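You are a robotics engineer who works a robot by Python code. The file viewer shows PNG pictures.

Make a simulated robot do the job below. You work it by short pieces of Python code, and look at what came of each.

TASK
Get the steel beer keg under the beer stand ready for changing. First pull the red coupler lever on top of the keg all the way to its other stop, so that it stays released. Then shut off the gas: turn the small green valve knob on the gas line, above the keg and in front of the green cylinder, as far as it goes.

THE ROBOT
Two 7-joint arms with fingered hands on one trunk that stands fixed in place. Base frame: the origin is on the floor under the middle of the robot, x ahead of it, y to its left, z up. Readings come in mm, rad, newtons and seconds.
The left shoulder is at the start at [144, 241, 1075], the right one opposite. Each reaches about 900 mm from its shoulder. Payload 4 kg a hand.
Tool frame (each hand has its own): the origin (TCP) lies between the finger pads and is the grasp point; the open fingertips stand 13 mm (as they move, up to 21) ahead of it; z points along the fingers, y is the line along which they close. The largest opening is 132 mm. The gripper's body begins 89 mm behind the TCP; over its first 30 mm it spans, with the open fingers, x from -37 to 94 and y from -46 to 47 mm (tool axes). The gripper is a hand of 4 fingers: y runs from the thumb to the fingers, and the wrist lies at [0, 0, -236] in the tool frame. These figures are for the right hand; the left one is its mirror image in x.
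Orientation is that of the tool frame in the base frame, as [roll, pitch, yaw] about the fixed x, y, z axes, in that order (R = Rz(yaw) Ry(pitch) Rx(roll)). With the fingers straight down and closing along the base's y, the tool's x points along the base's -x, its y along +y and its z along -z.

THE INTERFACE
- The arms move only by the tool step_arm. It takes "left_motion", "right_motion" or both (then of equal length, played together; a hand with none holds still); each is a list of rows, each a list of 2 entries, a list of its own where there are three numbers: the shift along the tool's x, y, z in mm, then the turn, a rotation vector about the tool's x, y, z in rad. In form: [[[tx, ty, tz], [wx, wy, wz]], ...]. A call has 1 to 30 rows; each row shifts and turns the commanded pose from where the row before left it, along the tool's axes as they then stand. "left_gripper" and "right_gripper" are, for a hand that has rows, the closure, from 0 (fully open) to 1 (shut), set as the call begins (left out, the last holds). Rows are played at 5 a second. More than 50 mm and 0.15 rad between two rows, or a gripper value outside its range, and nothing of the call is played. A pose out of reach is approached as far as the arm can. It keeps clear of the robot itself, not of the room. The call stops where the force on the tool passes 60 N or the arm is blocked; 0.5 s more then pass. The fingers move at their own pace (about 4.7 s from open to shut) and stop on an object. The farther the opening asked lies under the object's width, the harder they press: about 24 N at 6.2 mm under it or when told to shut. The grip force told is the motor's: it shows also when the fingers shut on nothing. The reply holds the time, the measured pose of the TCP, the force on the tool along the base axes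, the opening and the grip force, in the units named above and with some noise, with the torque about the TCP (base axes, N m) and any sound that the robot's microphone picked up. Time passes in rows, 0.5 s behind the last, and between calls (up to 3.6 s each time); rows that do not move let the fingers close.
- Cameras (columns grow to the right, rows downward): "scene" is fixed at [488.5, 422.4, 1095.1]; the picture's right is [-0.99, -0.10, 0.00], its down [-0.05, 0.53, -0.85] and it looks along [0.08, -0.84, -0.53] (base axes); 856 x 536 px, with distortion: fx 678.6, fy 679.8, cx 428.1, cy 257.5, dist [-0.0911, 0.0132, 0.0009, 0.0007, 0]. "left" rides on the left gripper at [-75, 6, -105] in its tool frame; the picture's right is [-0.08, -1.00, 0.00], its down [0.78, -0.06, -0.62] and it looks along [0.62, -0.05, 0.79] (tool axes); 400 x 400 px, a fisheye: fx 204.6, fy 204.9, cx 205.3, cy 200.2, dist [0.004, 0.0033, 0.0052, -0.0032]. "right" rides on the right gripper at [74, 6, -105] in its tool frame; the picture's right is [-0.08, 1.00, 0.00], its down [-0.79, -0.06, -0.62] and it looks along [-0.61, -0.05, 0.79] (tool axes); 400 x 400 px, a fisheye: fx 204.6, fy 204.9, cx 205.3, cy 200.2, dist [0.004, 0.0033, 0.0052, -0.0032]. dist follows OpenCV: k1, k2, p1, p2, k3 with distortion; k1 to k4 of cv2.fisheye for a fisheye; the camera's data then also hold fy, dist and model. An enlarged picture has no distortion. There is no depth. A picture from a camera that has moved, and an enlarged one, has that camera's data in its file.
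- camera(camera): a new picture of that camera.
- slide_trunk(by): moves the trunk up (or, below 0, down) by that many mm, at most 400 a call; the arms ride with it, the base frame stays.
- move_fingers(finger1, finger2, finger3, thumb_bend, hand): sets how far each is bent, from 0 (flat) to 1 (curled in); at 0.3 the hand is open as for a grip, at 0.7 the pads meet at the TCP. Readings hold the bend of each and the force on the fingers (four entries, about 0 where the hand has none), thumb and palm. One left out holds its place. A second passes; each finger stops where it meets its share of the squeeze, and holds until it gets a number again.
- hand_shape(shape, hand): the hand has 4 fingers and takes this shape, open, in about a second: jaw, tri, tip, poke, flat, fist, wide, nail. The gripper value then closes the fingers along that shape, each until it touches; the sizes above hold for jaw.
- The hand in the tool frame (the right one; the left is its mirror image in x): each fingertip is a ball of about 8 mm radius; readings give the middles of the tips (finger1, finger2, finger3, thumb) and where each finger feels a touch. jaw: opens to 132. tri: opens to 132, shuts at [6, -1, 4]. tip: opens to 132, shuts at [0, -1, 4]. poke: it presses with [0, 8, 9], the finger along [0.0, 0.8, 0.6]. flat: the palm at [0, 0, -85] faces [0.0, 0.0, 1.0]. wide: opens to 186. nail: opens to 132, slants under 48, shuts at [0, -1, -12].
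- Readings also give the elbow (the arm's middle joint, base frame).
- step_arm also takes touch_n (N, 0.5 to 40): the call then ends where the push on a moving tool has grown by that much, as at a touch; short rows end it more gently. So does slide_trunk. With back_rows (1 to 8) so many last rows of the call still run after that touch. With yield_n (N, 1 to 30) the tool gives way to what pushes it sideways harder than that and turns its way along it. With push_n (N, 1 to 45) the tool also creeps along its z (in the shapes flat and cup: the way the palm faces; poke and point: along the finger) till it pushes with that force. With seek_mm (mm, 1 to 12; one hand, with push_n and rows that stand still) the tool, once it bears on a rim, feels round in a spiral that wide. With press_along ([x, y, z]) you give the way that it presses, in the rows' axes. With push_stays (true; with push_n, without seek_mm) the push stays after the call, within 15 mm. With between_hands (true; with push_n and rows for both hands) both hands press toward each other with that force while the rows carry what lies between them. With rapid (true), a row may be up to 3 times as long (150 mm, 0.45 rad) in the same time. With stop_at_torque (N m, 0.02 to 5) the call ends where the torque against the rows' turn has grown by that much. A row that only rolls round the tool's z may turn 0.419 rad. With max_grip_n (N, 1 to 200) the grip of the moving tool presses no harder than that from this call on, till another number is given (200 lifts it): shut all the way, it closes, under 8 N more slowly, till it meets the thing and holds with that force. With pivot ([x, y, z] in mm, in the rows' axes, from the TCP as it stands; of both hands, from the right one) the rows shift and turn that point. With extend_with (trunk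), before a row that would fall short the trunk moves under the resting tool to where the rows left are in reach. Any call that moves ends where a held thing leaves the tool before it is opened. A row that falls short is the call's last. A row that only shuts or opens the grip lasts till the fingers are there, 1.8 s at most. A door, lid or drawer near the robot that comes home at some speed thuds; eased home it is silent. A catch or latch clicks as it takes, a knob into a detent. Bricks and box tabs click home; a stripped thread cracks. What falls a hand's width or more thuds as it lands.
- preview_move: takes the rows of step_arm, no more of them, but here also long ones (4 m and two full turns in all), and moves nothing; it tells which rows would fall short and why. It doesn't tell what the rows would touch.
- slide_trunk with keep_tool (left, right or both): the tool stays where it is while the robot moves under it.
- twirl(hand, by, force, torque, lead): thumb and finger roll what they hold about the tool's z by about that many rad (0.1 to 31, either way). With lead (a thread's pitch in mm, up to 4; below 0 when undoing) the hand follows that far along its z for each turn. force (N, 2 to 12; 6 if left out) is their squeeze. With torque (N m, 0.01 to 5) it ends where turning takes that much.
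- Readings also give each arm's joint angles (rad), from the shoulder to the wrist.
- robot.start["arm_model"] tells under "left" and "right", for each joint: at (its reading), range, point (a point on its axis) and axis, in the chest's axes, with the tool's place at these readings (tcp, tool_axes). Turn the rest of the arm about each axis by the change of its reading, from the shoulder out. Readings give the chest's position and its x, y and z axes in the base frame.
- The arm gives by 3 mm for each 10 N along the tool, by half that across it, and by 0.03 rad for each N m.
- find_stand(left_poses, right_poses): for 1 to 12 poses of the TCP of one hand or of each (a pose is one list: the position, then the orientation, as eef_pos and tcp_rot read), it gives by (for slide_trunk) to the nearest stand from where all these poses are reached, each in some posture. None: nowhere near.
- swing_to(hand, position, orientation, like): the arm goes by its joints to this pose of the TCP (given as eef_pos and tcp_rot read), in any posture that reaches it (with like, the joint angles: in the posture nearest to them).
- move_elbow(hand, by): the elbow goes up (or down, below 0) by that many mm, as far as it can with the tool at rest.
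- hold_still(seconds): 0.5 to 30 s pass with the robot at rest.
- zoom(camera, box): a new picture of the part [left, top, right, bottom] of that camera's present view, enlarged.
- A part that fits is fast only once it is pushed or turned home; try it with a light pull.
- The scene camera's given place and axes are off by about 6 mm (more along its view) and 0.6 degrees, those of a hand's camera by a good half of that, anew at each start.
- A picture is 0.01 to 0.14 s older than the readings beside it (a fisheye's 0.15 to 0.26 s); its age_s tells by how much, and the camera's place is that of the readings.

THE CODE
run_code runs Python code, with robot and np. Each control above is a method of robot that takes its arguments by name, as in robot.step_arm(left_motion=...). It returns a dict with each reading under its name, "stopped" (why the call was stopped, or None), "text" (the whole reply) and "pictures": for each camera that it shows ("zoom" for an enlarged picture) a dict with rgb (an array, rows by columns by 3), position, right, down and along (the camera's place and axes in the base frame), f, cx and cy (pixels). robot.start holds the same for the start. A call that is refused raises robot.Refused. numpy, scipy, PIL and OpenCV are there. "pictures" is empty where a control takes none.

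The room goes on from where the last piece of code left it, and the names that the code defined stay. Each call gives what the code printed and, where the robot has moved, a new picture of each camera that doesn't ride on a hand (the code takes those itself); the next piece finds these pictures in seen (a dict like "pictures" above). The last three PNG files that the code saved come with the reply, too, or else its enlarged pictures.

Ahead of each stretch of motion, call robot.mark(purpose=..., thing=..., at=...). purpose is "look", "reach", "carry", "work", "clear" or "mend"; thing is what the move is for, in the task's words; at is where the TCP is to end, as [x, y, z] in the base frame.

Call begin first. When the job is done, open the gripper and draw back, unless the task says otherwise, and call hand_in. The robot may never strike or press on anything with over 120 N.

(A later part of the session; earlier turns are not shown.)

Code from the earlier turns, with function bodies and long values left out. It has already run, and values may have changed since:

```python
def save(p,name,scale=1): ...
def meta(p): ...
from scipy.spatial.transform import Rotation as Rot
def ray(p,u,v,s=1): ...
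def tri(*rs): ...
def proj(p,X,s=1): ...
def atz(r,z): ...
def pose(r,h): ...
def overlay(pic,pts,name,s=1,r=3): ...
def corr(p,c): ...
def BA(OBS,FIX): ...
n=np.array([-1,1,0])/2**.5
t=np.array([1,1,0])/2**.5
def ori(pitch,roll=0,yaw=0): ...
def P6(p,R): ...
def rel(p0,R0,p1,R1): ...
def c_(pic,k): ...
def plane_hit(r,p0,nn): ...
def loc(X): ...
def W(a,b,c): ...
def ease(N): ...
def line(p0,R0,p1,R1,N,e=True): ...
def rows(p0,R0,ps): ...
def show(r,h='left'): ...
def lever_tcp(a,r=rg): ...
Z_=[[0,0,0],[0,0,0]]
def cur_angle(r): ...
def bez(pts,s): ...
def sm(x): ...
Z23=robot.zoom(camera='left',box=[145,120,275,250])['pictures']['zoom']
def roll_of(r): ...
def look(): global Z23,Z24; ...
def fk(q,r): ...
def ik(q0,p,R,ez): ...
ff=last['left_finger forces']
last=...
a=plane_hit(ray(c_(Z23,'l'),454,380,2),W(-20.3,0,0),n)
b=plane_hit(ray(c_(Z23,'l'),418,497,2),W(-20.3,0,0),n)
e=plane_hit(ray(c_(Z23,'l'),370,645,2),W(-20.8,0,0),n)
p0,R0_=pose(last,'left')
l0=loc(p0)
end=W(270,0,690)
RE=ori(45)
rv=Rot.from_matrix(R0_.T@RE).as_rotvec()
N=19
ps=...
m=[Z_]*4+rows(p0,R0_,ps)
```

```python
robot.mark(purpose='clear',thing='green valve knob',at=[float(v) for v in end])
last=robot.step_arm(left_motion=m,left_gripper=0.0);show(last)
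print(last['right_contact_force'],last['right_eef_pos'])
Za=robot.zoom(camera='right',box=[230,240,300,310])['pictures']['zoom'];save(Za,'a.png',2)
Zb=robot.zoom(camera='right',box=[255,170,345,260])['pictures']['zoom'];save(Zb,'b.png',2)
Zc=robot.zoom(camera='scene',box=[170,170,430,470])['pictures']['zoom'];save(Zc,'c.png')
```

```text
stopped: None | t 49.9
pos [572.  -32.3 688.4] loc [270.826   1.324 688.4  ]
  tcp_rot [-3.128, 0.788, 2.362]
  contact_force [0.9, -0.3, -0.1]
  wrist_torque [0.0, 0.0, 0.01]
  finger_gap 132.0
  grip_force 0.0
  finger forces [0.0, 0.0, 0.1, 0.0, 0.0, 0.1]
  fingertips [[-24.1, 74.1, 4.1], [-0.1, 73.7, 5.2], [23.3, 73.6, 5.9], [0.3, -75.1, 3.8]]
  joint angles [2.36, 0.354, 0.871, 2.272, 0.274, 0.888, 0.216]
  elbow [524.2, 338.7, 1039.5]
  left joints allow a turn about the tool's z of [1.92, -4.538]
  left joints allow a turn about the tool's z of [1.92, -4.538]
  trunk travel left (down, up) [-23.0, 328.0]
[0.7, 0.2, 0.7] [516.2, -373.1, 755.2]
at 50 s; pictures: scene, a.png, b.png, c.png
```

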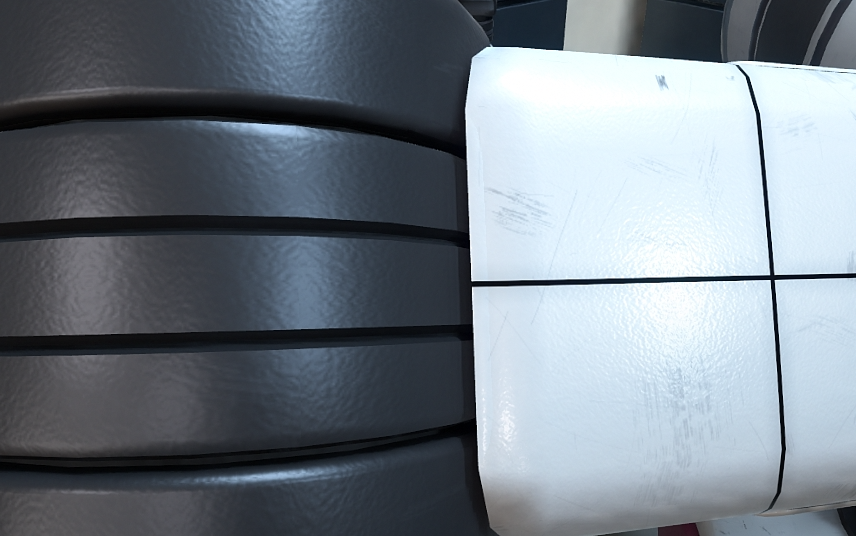

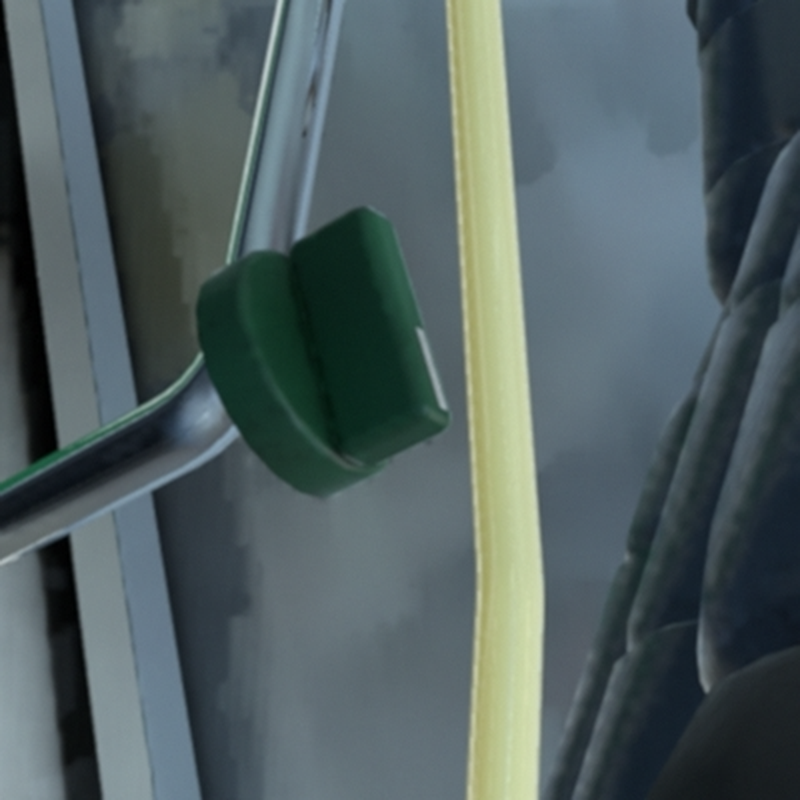

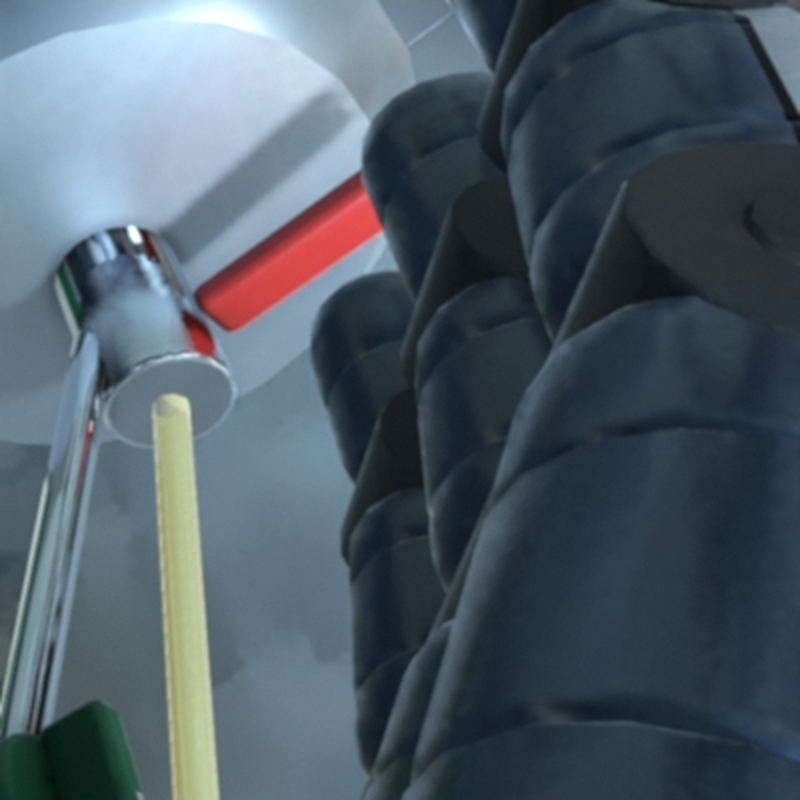

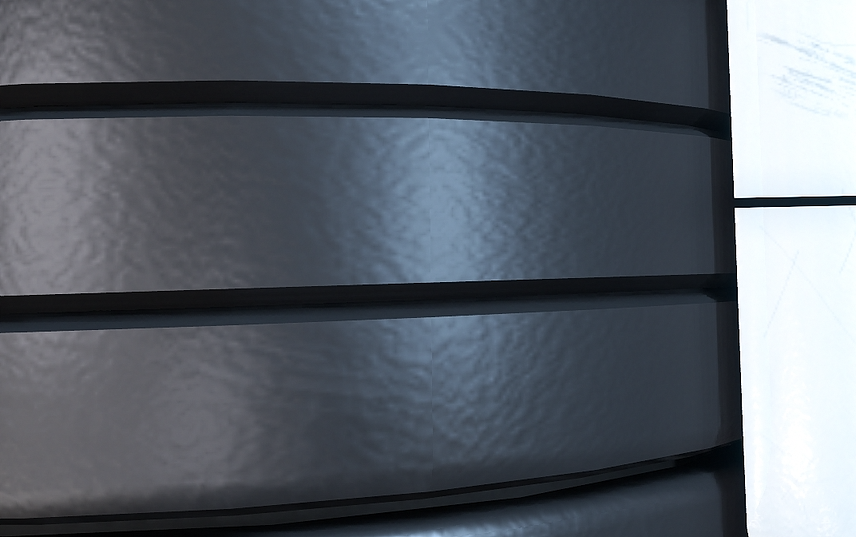

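```python
L9=robot.camera(camera='left')['pictures']['left'];save(L9,'a.png',2)
print('lever edge',[loc(plane_hit(ray(c_(Zb,'r'),*uv,2),W(0,9,0),t)) for uv in [(238,329),(380,232)]])
for ang in (80,85,90,95):
    a=np.radians(ang);print(ang,proj(c_(Za,'r'),np.array([W(-20.3,-58-r*np.cos(a),681.9+r*np.sin(a)) for r in (4.8,19.4)]),2).round())
```

```text
lever edge [array([ 28.248,   9.   , 513.584]), array([ 81.028,   9.   , 513.698])]
80 [[416. 332.]
 [430. 406.]]
85 [[418. 333.]
 [437. 410.]]
90 [[419. 334.]
 [443. 414.]]
95 [[421. 335.]
 [449. 417.]]
at 50 s; pictures: a.png
```

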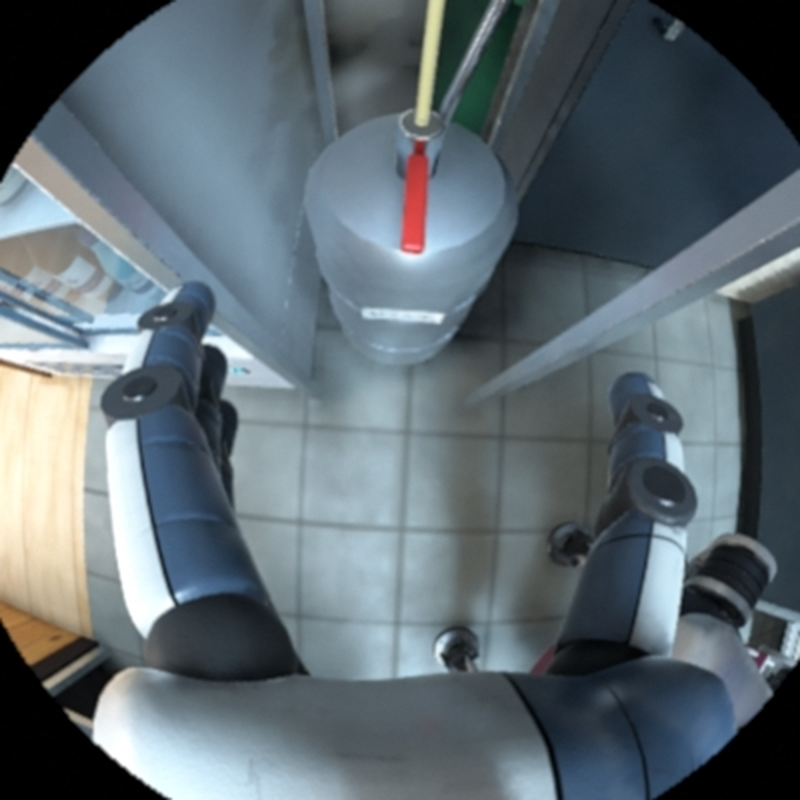

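Request:
hand_in()

```text
Handed in.
```

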